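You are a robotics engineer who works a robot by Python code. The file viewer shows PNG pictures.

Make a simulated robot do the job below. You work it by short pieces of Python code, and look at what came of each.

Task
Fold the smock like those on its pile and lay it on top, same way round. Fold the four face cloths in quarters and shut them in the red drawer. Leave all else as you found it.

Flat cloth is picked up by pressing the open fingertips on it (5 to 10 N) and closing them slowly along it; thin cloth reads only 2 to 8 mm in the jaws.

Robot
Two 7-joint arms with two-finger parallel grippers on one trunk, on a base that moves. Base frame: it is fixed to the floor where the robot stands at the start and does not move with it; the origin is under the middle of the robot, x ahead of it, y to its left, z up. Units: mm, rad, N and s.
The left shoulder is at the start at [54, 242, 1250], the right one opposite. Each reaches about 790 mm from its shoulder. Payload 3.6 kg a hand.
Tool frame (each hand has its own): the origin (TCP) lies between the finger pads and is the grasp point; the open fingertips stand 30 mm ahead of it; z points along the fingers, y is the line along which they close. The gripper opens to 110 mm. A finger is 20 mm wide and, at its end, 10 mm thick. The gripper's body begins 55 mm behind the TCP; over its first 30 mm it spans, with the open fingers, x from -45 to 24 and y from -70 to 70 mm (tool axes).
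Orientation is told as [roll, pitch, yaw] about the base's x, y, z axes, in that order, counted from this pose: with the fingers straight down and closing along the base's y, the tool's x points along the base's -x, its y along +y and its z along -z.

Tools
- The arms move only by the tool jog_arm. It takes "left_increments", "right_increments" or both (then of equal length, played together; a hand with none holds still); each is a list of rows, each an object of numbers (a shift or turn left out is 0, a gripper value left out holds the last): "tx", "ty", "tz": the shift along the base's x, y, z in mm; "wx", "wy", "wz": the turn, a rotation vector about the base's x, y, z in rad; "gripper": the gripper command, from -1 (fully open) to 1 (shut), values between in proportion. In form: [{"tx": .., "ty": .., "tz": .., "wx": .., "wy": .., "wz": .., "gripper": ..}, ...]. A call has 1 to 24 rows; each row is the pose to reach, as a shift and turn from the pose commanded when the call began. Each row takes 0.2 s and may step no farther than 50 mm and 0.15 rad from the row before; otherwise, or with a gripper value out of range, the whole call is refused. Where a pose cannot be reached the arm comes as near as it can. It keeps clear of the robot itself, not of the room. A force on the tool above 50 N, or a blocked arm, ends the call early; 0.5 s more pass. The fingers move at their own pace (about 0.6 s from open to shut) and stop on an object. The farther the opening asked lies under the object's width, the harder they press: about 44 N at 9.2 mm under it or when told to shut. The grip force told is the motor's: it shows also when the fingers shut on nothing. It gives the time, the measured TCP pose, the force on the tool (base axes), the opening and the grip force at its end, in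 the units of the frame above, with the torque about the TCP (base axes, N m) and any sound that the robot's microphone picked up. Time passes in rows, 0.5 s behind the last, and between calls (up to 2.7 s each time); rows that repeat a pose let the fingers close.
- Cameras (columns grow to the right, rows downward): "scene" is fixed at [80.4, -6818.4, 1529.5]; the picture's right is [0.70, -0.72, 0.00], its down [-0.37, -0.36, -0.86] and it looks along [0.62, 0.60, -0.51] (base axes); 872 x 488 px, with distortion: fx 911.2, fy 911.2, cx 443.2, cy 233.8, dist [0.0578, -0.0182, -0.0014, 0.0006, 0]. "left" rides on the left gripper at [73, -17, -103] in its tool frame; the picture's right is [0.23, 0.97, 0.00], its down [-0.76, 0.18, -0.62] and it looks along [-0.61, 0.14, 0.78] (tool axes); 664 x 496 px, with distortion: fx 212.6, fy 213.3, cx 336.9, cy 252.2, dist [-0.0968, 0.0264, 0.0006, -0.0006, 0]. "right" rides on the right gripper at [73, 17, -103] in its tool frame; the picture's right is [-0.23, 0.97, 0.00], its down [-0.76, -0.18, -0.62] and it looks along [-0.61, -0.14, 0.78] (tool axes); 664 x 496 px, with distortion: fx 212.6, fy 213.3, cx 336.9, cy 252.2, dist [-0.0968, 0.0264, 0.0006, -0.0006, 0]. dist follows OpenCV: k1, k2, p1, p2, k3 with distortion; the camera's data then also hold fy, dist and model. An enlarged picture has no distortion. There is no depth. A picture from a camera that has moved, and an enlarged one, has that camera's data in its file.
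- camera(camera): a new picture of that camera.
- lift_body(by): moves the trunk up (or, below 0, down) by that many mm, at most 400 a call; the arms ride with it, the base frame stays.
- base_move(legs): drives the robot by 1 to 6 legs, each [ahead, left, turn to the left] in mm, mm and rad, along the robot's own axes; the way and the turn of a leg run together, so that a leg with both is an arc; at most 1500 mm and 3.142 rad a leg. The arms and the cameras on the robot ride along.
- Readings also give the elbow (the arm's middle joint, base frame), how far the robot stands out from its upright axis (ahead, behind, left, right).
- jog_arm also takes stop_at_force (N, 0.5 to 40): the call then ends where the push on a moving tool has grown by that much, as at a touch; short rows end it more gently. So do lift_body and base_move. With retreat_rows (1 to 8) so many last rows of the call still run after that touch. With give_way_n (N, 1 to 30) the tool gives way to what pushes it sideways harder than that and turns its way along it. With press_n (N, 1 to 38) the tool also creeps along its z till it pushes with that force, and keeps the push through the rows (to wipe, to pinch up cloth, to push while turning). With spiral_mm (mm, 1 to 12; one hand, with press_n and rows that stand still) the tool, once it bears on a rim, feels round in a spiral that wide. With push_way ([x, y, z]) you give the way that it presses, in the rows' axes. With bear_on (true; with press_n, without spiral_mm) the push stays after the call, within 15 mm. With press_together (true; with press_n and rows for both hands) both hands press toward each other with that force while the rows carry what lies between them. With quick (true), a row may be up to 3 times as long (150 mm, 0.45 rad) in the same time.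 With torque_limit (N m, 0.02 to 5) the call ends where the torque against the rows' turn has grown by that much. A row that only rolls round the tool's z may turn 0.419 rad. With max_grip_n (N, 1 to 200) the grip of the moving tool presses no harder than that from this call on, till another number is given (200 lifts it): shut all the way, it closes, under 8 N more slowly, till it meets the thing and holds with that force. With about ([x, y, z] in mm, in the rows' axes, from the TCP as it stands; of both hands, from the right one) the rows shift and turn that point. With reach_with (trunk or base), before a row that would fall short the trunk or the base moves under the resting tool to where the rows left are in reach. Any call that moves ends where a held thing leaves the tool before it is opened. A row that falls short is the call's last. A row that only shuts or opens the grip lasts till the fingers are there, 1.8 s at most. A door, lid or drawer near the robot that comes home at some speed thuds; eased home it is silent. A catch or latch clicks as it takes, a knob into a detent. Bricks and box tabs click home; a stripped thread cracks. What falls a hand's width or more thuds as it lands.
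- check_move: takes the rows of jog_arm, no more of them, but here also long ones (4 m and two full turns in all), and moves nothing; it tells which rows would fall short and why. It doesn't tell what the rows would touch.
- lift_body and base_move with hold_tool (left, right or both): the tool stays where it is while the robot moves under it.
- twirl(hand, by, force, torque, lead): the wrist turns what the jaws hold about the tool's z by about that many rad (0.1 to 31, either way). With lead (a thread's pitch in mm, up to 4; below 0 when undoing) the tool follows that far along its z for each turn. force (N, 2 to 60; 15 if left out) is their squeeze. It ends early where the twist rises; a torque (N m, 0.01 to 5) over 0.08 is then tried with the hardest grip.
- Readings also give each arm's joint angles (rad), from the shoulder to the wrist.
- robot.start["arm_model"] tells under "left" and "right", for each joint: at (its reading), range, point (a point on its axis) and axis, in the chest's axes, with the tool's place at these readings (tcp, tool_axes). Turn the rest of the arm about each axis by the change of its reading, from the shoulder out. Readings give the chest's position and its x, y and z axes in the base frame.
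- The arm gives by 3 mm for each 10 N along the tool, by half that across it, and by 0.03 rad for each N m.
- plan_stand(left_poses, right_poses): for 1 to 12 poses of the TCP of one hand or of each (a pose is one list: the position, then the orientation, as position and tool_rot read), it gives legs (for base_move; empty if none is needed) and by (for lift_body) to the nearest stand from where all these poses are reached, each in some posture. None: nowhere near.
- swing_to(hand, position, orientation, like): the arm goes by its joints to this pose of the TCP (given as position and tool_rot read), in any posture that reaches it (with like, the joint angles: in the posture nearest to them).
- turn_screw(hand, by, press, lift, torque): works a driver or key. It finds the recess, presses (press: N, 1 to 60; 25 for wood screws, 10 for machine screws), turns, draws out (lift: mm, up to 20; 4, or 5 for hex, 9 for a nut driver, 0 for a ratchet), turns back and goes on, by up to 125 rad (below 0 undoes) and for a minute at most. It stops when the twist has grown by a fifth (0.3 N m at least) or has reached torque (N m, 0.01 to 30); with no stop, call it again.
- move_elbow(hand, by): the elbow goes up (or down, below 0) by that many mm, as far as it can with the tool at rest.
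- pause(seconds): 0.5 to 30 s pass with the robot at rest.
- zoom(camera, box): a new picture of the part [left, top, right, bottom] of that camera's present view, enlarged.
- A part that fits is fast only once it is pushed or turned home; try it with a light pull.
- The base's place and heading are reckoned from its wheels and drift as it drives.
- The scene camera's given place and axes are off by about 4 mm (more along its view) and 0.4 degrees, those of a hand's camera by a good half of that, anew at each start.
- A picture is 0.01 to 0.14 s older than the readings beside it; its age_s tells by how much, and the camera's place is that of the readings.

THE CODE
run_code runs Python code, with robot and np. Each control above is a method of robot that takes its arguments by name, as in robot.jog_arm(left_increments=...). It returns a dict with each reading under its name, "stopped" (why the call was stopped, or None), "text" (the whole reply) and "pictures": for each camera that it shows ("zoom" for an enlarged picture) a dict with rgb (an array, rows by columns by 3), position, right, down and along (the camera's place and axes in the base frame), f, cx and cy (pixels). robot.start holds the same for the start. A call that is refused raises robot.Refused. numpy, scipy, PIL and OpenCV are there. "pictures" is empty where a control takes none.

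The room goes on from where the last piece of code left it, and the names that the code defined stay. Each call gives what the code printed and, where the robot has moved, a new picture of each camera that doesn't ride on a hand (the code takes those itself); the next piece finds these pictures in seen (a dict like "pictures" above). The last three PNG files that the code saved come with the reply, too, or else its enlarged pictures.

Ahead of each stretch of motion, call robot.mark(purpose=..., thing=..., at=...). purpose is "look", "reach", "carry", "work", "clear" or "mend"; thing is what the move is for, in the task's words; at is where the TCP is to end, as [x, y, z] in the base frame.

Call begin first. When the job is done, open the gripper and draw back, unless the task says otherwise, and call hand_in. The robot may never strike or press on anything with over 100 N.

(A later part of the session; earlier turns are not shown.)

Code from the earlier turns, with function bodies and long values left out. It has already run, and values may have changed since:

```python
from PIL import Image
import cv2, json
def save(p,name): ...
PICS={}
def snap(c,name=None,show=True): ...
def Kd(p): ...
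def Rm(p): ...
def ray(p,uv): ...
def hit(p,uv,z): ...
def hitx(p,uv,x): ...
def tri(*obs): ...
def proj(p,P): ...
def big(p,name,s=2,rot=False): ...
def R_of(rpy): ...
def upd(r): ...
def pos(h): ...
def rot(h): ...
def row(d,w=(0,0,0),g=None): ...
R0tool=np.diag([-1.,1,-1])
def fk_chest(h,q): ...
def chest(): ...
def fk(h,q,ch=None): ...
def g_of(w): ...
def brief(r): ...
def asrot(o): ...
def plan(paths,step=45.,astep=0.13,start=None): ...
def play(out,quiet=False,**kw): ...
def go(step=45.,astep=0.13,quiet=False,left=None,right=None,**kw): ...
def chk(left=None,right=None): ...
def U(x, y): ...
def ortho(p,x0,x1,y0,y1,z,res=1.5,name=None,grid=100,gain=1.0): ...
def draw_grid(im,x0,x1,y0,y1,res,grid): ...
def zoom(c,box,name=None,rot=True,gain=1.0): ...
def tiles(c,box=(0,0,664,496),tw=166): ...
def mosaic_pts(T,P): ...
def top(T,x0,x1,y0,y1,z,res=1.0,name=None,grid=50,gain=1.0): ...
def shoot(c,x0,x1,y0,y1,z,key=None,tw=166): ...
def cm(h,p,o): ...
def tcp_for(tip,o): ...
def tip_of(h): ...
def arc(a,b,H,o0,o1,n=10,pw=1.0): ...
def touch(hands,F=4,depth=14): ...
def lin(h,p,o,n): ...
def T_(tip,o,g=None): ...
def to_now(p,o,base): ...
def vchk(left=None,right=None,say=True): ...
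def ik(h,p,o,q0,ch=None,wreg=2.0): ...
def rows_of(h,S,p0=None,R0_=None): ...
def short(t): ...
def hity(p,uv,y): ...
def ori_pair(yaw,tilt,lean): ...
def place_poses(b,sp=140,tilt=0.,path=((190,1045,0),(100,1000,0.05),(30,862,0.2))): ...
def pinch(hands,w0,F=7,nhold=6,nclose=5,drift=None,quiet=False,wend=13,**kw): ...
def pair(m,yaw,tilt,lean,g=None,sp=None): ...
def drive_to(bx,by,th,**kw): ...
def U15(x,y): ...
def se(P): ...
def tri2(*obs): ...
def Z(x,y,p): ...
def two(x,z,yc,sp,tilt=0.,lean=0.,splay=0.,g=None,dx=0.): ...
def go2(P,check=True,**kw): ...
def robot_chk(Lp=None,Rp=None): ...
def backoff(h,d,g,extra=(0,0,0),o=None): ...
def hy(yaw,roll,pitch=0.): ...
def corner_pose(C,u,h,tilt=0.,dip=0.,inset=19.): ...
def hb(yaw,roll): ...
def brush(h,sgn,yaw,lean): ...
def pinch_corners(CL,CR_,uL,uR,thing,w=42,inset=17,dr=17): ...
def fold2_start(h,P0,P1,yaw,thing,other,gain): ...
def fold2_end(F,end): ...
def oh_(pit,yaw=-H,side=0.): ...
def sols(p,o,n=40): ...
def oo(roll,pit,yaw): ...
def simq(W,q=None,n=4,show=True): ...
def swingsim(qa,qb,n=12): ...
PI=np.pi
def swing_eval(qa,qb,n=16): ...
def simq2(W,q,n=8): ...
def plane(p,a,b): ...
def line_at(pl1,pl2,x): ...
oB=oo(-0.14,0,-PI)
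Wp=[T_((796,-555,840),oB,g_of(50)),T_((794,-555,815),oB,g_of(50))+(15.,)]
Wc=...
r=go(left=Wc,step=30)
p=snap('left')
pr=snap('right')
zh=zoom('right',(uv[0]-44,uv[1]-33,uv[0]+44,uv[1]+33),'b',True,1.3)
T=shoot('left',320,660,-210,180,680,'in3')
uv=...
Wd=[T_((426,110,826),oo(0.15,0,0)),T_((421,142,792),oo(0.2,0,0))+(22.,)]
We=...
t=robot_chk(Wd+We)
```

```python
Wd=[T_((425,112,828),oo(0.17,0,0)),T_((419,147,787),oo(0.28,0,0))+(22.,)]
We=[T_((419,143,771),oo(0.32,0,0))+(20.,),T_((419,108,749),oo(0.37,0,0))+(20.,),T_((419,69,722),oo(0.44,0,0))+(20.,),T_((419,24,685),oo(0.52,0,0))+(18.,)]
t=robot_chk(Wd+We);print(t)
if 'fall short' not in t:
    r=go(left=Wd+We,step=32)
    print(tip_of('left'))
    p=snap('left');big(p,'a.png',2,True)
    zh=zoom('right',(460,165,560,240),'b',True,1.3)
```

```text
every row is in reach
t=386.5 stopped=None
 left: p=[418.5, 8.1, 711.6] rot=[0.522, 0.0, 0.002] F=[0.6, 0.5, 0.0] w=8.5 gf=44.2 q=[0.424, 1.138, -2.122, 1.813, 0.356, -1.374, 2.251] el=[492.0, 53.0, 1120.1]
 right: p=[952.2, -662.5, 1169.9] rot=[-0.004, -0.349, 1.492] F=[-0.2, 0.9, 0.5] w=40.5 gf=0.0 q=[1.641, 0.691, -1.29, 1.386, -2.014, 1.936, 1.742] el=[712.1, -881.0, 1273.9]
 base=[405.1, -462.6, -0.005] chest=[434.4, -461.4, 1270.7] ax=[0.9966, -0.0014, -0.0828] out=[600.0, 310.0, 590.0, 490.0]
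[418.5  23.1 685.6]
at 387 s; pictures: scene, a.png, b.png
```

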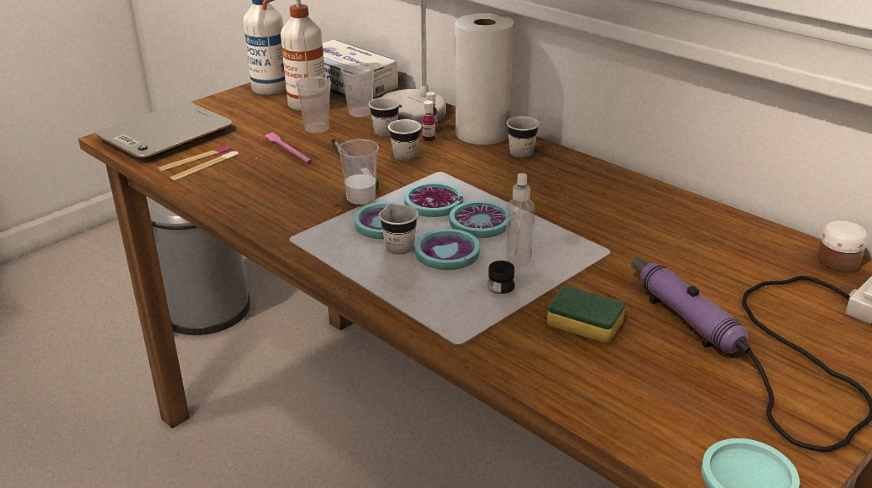

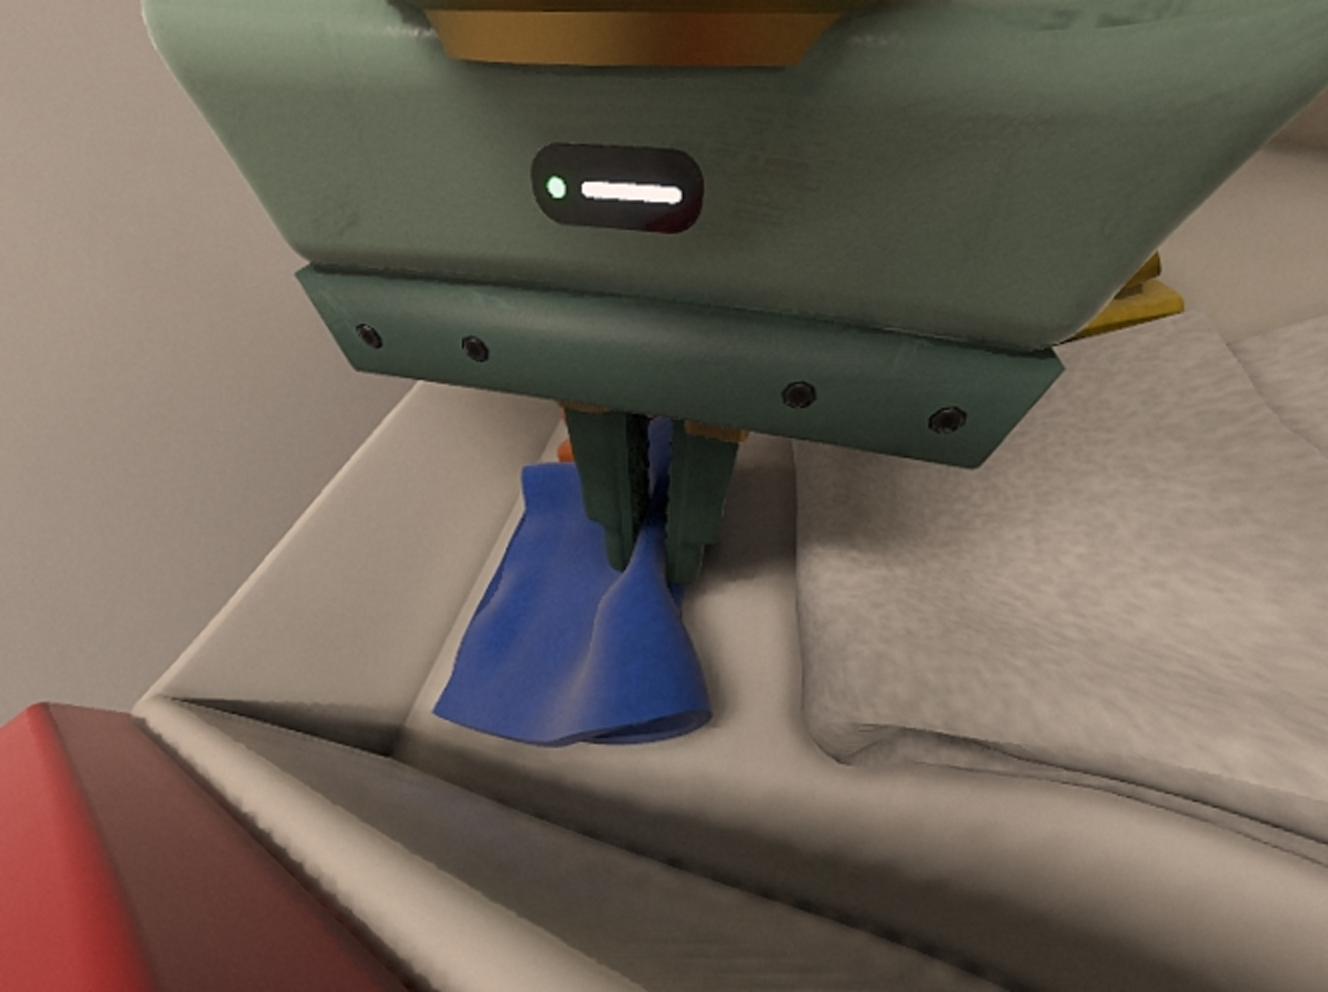

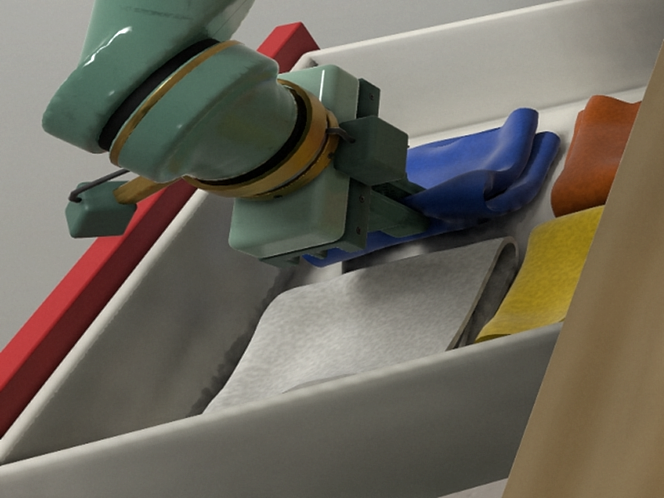

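```python
oE=oo(0.52,0,0);zE=(oE.as_matrix()@R0tool)[:,2]
tp=np.array([419,22,682.])
Wr=[T_(tp,oE,g_of(19)),T_(tp-zE*8+[0,-3,0],oE,g_of(26)),T_(tp-zE*22+[0,-5,0],oE,g_of(30)),T_(tp-zE*50+[0,-6,0],oE,g_of(32))+(18.,)]
Wu=[T_((418,0,780),oo(0.38,0,-0.1),g_of(30)),T_((405,5,830),oo(0.2,0.05,-0.4),g_of(26))]
oH=oh_(0.8);zH=(oH.as_matrix()@R0tool)[:,2];pH=np.array([257,-19,722.5])
Wh=[(np.array([305,0,845.]),oo(0.1,0.4,-1.1)),(np.array([228,-15,805.]),oo(0,0.72,-1.55)),(pH-34*zH,oH),(pH,oH)]
Ws=[(np.array([420,-18,722.5]),oH),(np.array([582,-17,722.]),oH)]
t=robot_chk(Wr+Wu+Wh+Ws);print(t)
_=simq(Wu+Wh+Ws)
if 'fall short' not in t:
    robot.mark(purpose='clear',thing='blue face cloth',at=Wu[-1][0].tolist())
    r=go(left=Wr+Wu)
    T=shoot('left',320,660,-210,180,680,'in4');top(T,320,660,-210,180,678,0.45,'c.png',gain=1.3);big(T[0],'a.png',2,True)
    zh=zoom('right',(455,160,555,235),'b',True,1.3)
```

```text
every row is in reach
[418. -11. 808.] [ 0.5  1.5 -2.1  2.2  0.2 -1.3  2. ] [ 462.   89. 1214.] 0.0 0.0
[404.  -1. 859.] [ 0.5  1.8 -2.1  2.3 -0.1 -0.9  1.6] [ 426.   91. 1302.] 0.0 0.0
[305.   0. 845.] [ 0.1  1.4 -2.4  1.9 -0.7 -1.6  2. ] [ 435.   85. 1197.] 0.0 0.0
[228. -15. 805.] [-0.4  0.9 -2.1  1.3 -0.5 -2.2  2.1] [ 347.   21. 1099.] 0.0 0.0
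[233. -19. 746.] [-0.4  0.8 -2.1  0.9 -0.5 -2.1  2.2] [ 320.  -26. 1063.] 0.0 0.0
[257. -19. 722.] [-0.4  0.7 -2.1  0.9 -0.5 -2.   2.2] [ 333.  -30. 1051.] 0.0 0.0
[420. -18. 722.] [ 0.2  1.  -2.3  1.4 -0.6 -1.8  1.9] [ 453.   33. 1084.] 0.0 0.0
[582. -17. 722.] [ 0.7  1.1 -2.4  1.6 -0.7 -1.4  1.6] [ 524.   49. 1125.] 0.0 0.0
t=389.1 stopped=None
 left: p=[404.2, -0.1, 859.9] rot=[0.206, 0.031, -0.407] F=[0.4, 0.5, 0.1] w=26.5 gf=0.1 q=[0.421, 1.782, -2.101, 2.32, -0.12, -0.909, 1.6] el=[427.1, 91.0, 1303.1]
 right: p=[952.3, -662.4, 1169.6] rot=[-0.004, -0.349, 1.492] F=[-0.2, 0.5, 0.1] w=40.5 gf=0.0 q=[1.641, 0.691, -1.29, 1.386, -2.014, 1.936, 1.742] el=[712.1, -881.0, 1273.9]
 base=[405.1, -462.7, -0.005] chest=[434.6, -461.3, 1270.7] ax=[0.9965, -0.0014, -0.083] out=[600.0, 310.0, 620.0, 490.0]
at 389 s; pictures: scene, c.png, a.png, b.png
```

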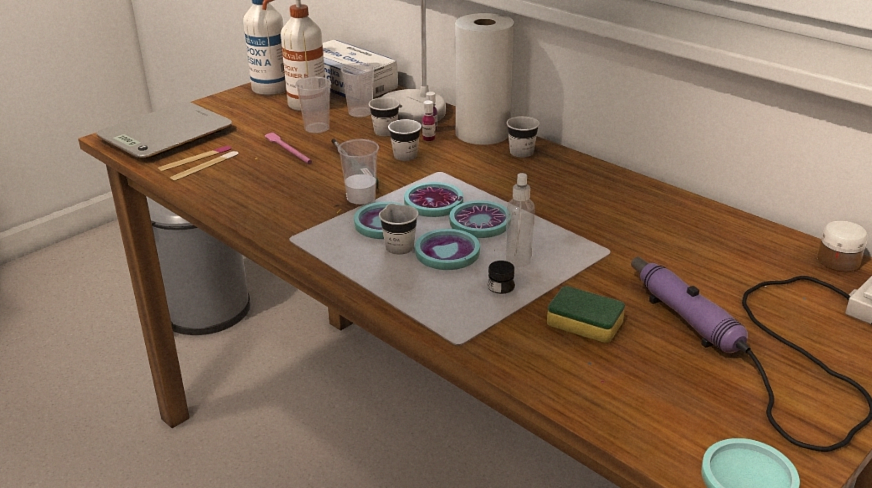

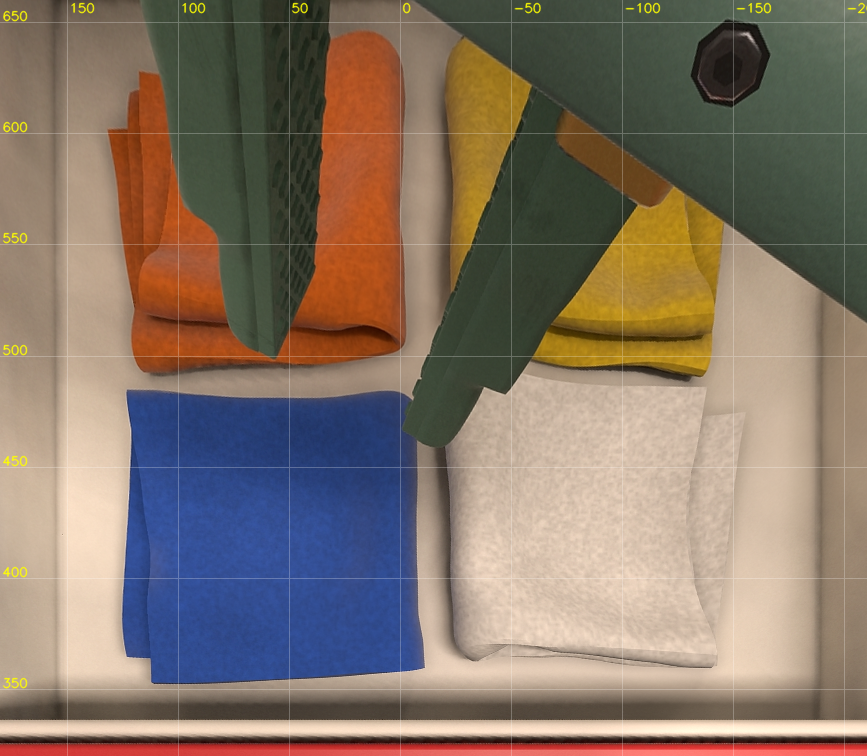

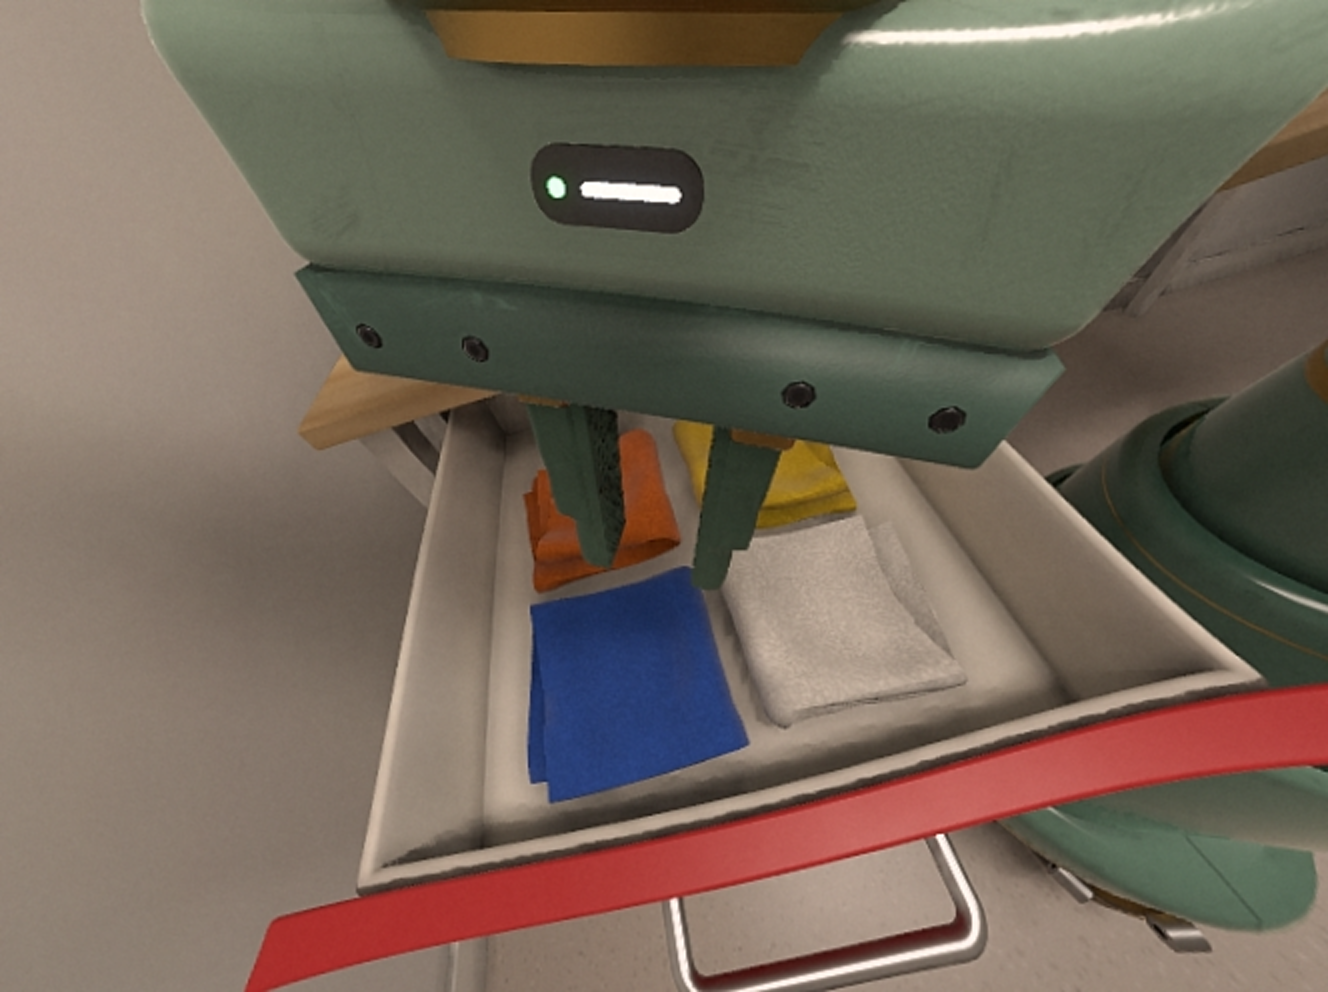

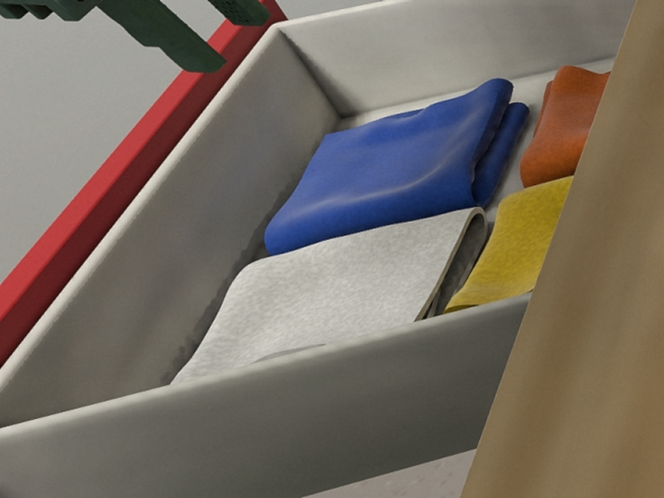

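```python
p=T[0]
print([hit(p,U(*uv),711).round(0) for uv in[(720,990),(835,968),(955,947)]],[hit(p,U(*uv),768).round(0) for uv in[(500,938),(940,833)]])
robot.mark(purpose='reach',thing='red drawer handle',at=pH.tolist())
r=go(left=Wh[:3])
p=snap('left');big(p,'a.png',2,True)
zh=zoom('right',(520,165,600,225),'b',True,1.3)
```

```text
[array([272.,  27., 711.]), array([272., -19., 711.]), array([271., -65., 711.])] [array([306.,  93., 768.]), array([307., -63., 768.])]
t=391.9 stopped=None
 left: p=[231.9, -20.1, 745.0] rot=[0.805, -0.003, -1.572] F=[-0.5, -0.2, 0.4] w=26.5 gf=0.0 q=[-0.504, 0.756, -1.936, 0.871, -0.628, -2.053, 2.185] el=[309.9, -25.0, 1071.0]
 right: p=[952.1, -662.6, 1169.9] rot=[-0.004, -0.349, 1.492] F=[-0.5, 0.9, 0.0] w=40.5 gf=0.1 q=[1.641, 0.691, -1.29, 1.386, -2.014, 1.936, 1.742] el=[712.1, -881.0, 1273.9]
 base=[405.1, -462.6, -0.005] chest=[434.3, -461.5, 1270.8] ax=[0.9966, -0.0014, -0.0827] out=[600.0, 360.0, 550.0, 490.0]
at 392 s; pictures: scene, a.png, b.png
```

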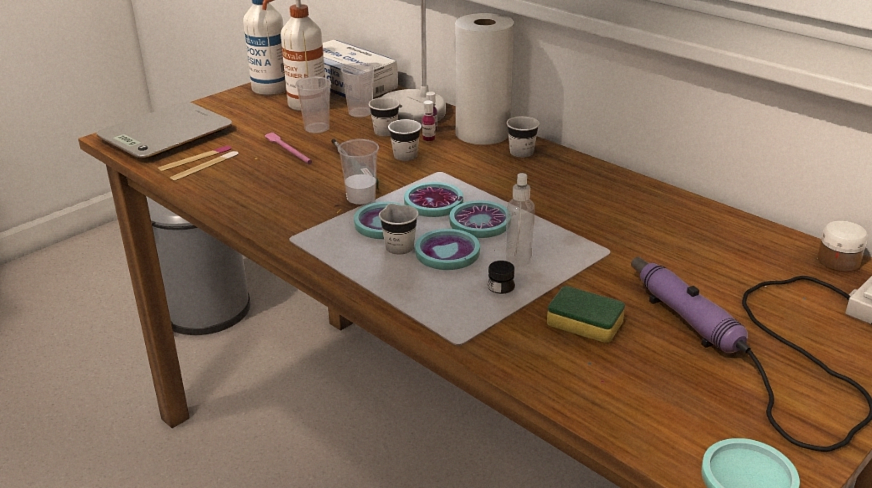

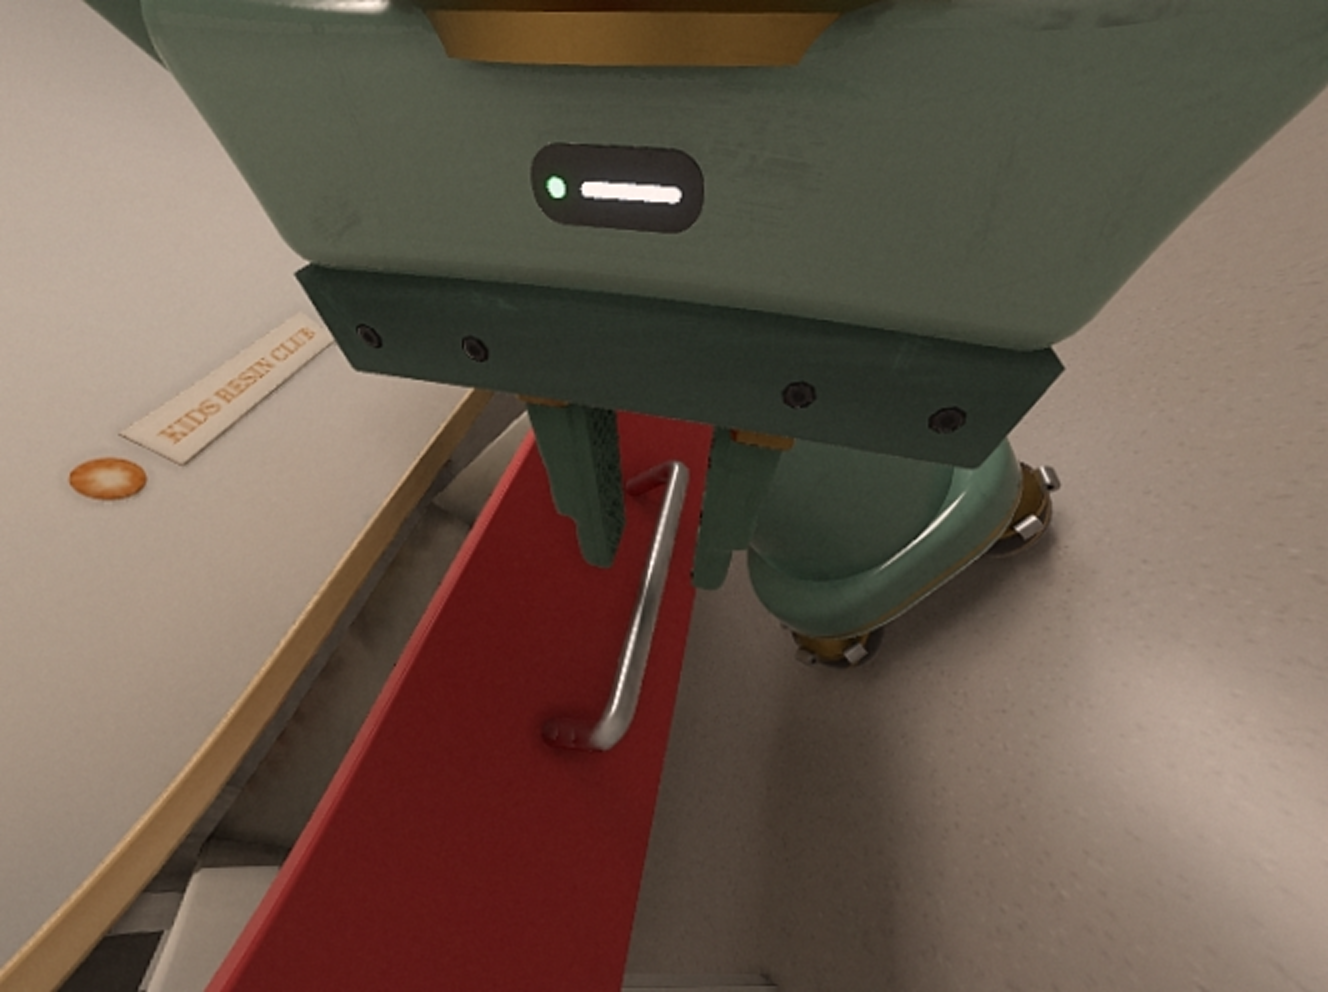

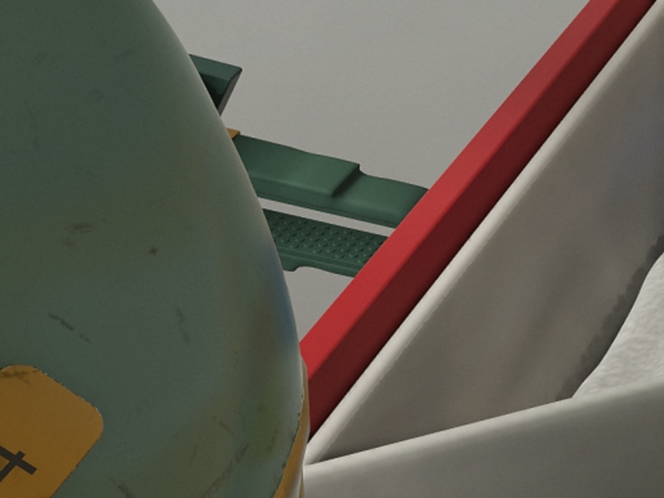

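```python
r=go(left=[(pH-10*zH,oH,g_of(24),14.),(pH,oH,g_of(20),14.),(pH,oH,1.)],quiet=True)
print(r['left_position'],r['left_width'],r['left_force'])
if 6<r['left_width']<13:
    robot.mark(purpose='work',thing='red drawer',at=[579,-17,722])
    a=pos('left').copy();xs=[6,20,42,70,100,130,160,190,218,243,264,281,293,302]
    r=go(left=[(a+np.array([d,d*2/322,-d*0.5/322]),oH,1.) for d in xs],quiet=True)
    print(r['stopped'],r['left_position'],r['left_width'],r['left_force'])
    if not r['stopped']:
        r=upd(robot.jog_arm(left_increments=[row((4*i,0,0)) for i in range(1,10)],stop_at_force=12))
        print(r['text'][:900])
    p=snap('left');big(p,'a.png',2,True)
```

```text
[256.7, -17.9, 723.2] 9.9 [-0.4, 0.3, 0.9]
None [551.4, -15.7, 722.8] 9.9 [-14.7, -0.4, 2.3]
t: 399.2
left_position: [578.7, -15.4, 722.9]
left_tool_rot: [0.782, -0.005, -1.564]
left_force: [-5.3, 0.1, 1.6]
left_wrist_torque: [-0.46, -0.05, 0.13]
left_width: 9.9
left_gripper_force: 43.7
left_joint angles: [0.461, 1.187, -2.101, 1.606, -0.798, -1.197, 1.477]
left_elbow: [494.0, 60.1, 1133.1]
right_position: [951.1, -662.8, 1170.3]
right_tool_rot: [-0.005, -0.349, 1.491]
right_force: [-0.6, 0.4, 0.3]
right_wrist_torque: [-0.05, -0.08, -0.05]
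right_width: 40.5
right_gripper_force: 0.0
right_joint angles: [1.642, 0.691, -1.29, 1.386, -2.014, 1.936, 1.742]
right_elbow: [712.1, -881.0, 1273.9]
left joints allow a turn about the tool's z of: [4.538, -1.571]
trunk travel left (down, up): [-384.0, 379.0]
robot x, y, heading: [405.4, -462.7, -0.005]
stands out: [600.0, 310.0, 590.0, 490.0]
chest position: [433.5, -461.3, 1270.5]
chest axes: [[0.9966, -0.0022, -0.082], [0.0022, 1.0, -0.000
at 399 s; pictures: scene, a.png
```

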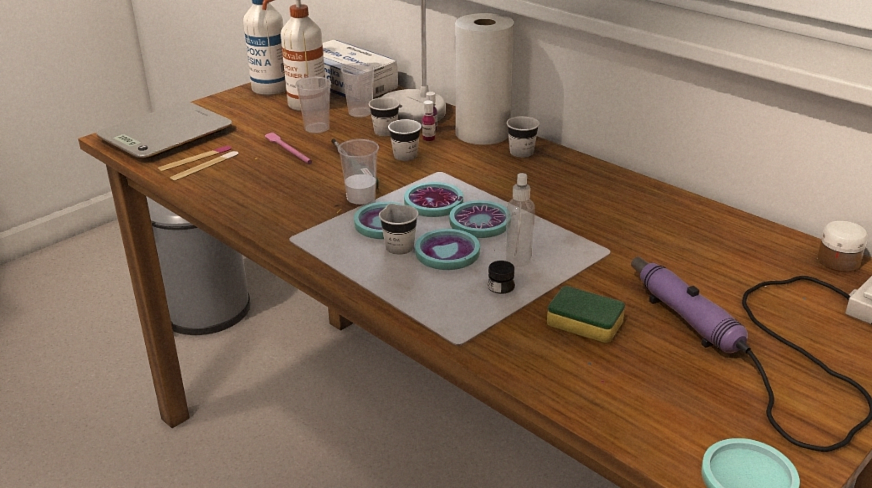

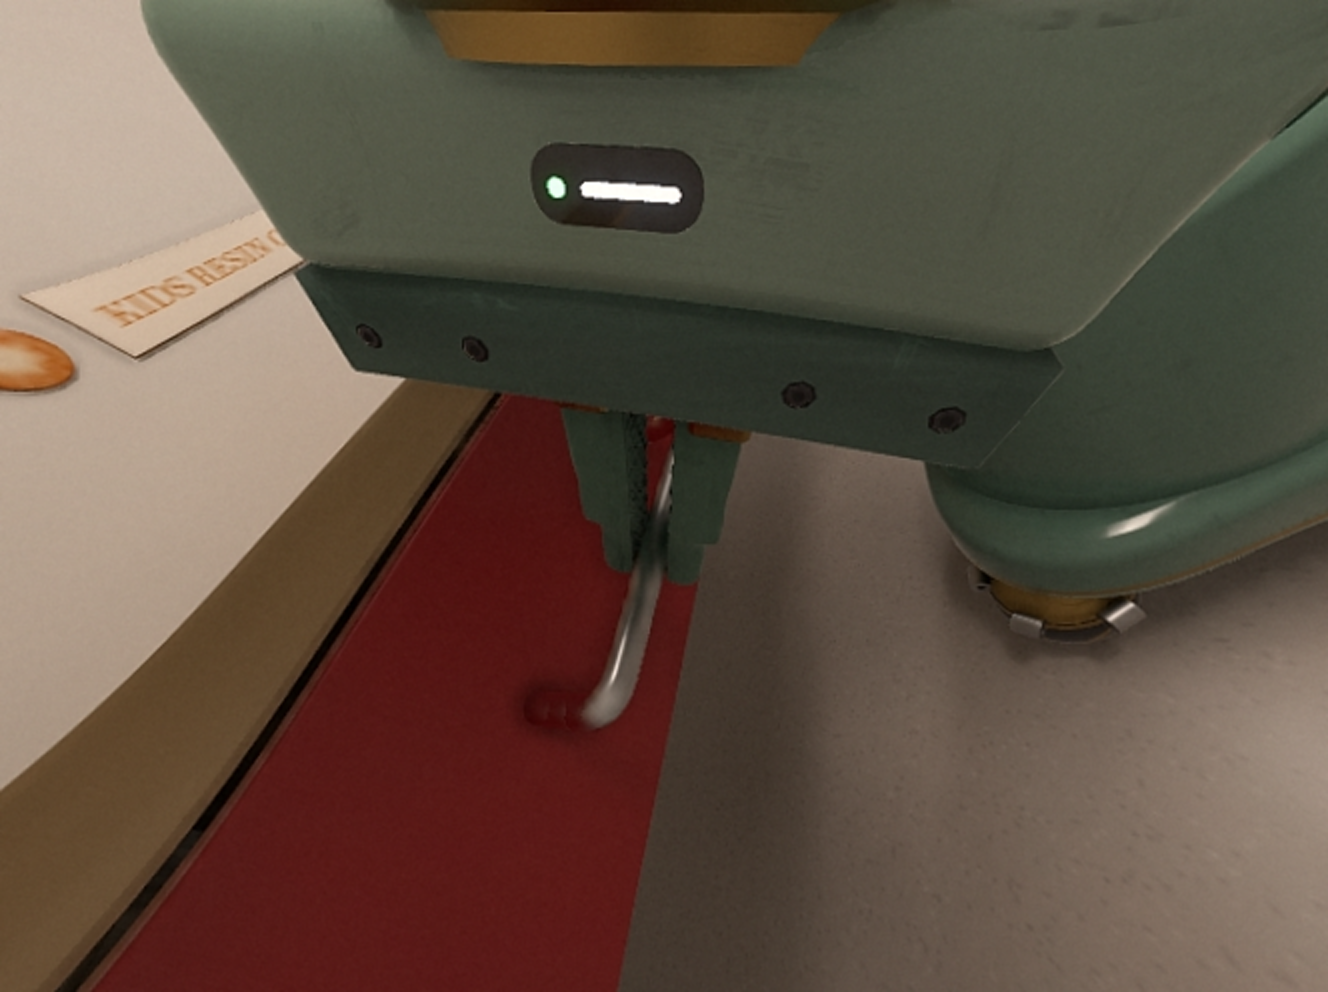

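```python
print(r['stopped']);print(r['text'][900:1500])
if r['stopped']:
    p0=pos('left');o0=rot('left');z0=(o0.as_matrix()@R0tool)[:,2]
    Wz=[(p0,o0,g_of(26)),(p0-36*z0,o0,g_of(26)),(np.array([505,-10,820.]),oo(0,0.6,-1.57),g_of(60)),(np.array([490,0,880.]),oo(0.1,0.45,-1.57),g_of(80))]
    t=robot_chk(Wz);print(t)
    if 'fall short' not in t:
        robot.mark(purpose='clear',thing='red drawer',at=Wz[-1][0].tolist())
        r=go(left=Wz)
        p=snap('left');big(p,'a.png',2,True)
        pr=snap('right');big(pr,'b.png',1.5,True)
        uv=proj(p,np.array([1105,-1140,850.]));print(uv)
```

```text
stopped in row 9 (left hand): the force on the tool changed by as much as was asked; the commanded pose now lies on the row's line, as far along as the tool got
2], [0.082, 0.0, 0.9966]]
heard: thud
stopped in row 9 (left hand): the force on the tool changed by as much as was asked; the commanded pose now lies on the row's line, as far along as the tool got
every row is in reach
t=401.9 stopped=None
 left: p=[492.0, -1.1, 879.9] rot=[0.468, 0.105, -1.585] F=[-0.1, 0.1, 0.0] w=79.6 gf=0.0 q=[0.429, 1.834, -2.042, 2.286, -0.71, -0.881, 0.876] el=[423.1, 88.0, 1318.2]
 right: p=[952.1, -662.6, 1169.9] rot=[-0.004, -0.349, 1.492] F=[-0.4, 0.5, -0.4] w=40.5 gf=0.0 q=[1.642, 0.691, -1.29, 1.386, -2.014, 1.936, 1.742] el=[712.1, -881.0, 1273.9]
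 base=[405.1, -462.6, -0.005] chest=[434.6, -461.3, 1270.7] ax=[0.9965, -0.0014, -0.0831] out=[600.0, 310.0, 620.0, 490.0]
[399.3 410.9]
at 402 s; pictures: scene, a.png, b.png
```

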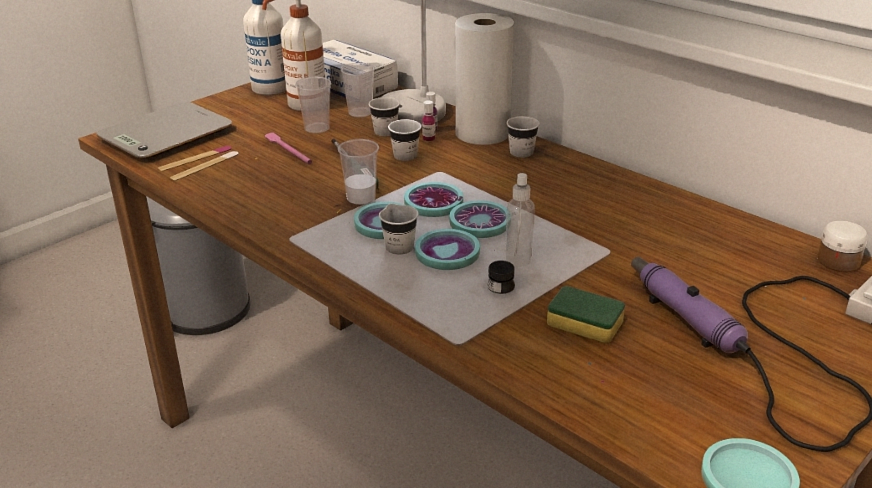

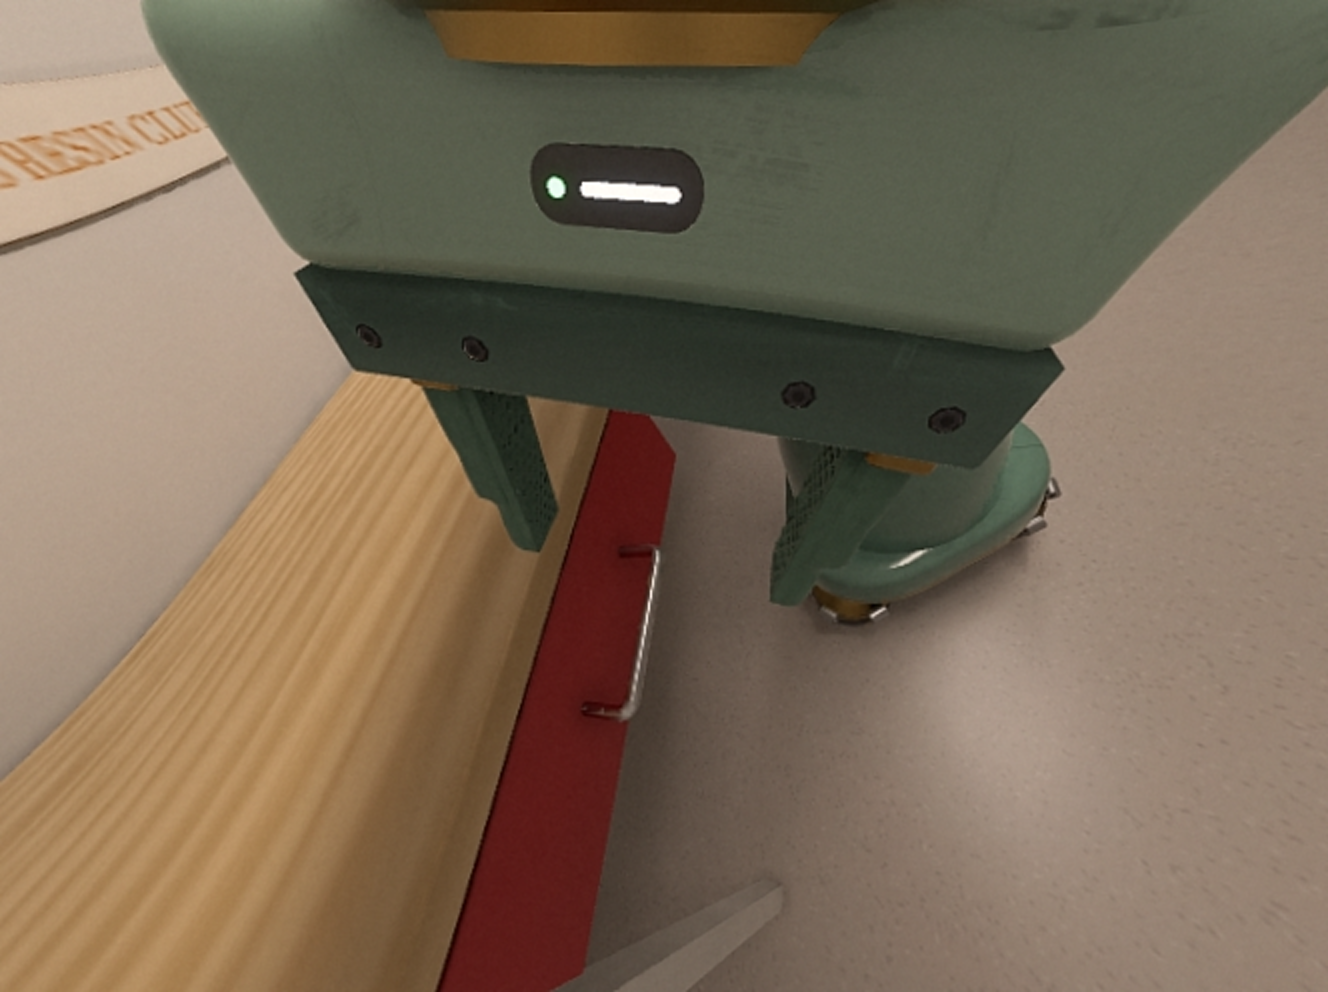

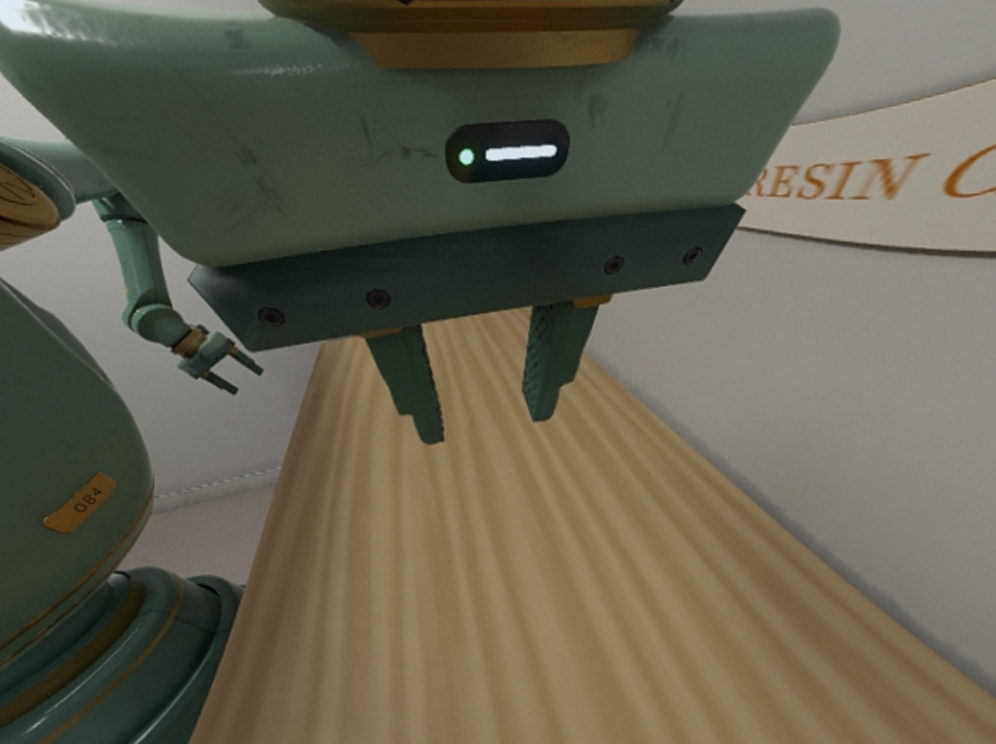

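```python
print('bar',[hit(p,U(*uv),711).round(0) for uv in[(655,570),(643,640),(633,700)]],'posts',[hit(p,U(*uv),711).round(0) for uv in[(621,552),(584,709)]])
print('table edge',[hit(p,U(*uv),801).round(0) for uv in[(370,990),(530,580)]])
print(list(PICS.keys()))
pw=PICS['yellow_in'];im=pw['rgb'][::-1,::-1][270:420,540:664]
Image.fromarray(cv2.resize(np.ascontiguousarray(im),None,fx=5,fy=5,interpolation=cv2.INTER_CUBIC)).save('a.png')
```

```text
bar [array([589., -59., 711.]), array([589.,  -6., 711.]), array([588.,  33., 711.])] posts [array([625., -77., 711.]), array([626.,  43., 711.])]
table edge [array([632., 165., 801.]), array([618., -13., 801.])]
['L0', 'R0', 'L1', 'R1', 'zpile', 'zblue', 'TR1', 'TL1', 'L2', 'R2', 'zpile2', 'TR2', 'zl', 'L3', 'R3', 'TL3', 'TR3', 'R4', 'z1', 'L5', 'R5', 'TR6', 'TL6', 'z0', 'TR7', 'TL7', 'TL8', 'TR8', 'TL9', 'TR9', 'L10', 'R10', 'TL11', 'TR11', 'z2', 'L12', 'R12', 'L13', 'R13', 'TR13', 'TL13', 'L14', 'R14', 'L15', 'R15', 'L16', 'R16', 'TR17', 'TL17', 'TR18', 'TR19', 'L20', 'R20', 'R21', 'L21', 'TL22', 'R22', 'TL23', 'L24', 'R24', 'TL25', 'TR25', 'L26', 'R26', 'TL27', 'TR27', 'R28', 'TL29', 'TL30', 'TR30', 'TL31', 'TL32', 'TR32', 'TL33', 'TR33', 'TR34', 'TL34', 'TR35', 'TL36', 'TR36', 'TL37', 'TR37', 'TL38', 'TR38', 'TL39', 'TR39', 'TL40', 'TL41', 'TR41', 'TL42', 'TR42', 'TL43', 'TR43', 'TL44', 'TR44', 'TL45', 'L46', 'L47', 'R48', 'L48', 'dl', 'dr', 'zd', 'dl2', 'wy', 'b', 'white_in', 'yy', 'yellow_in', 'oo', 'orange_in', 'bb', 'a', 'bb2', 'in3', 'in4']
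at 402 s; pictures: a.png
```

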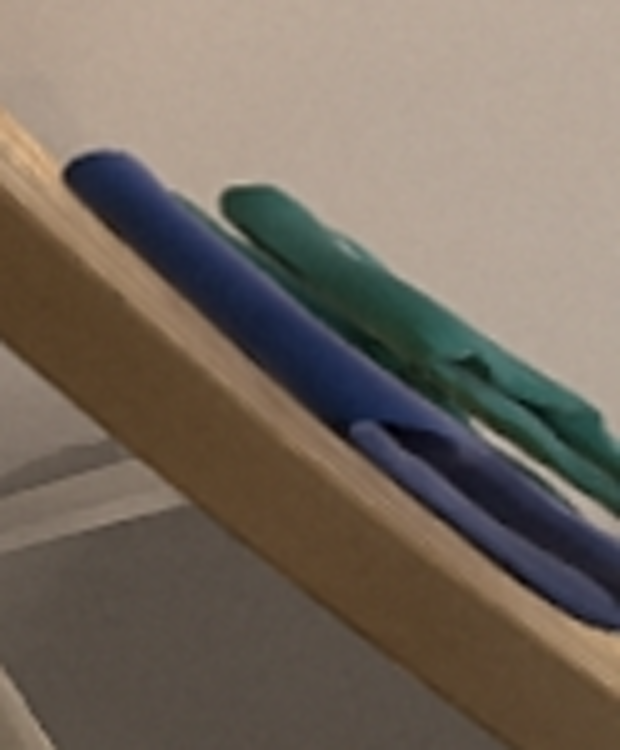

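Request:
hand_in()

```text
Handed in.
```

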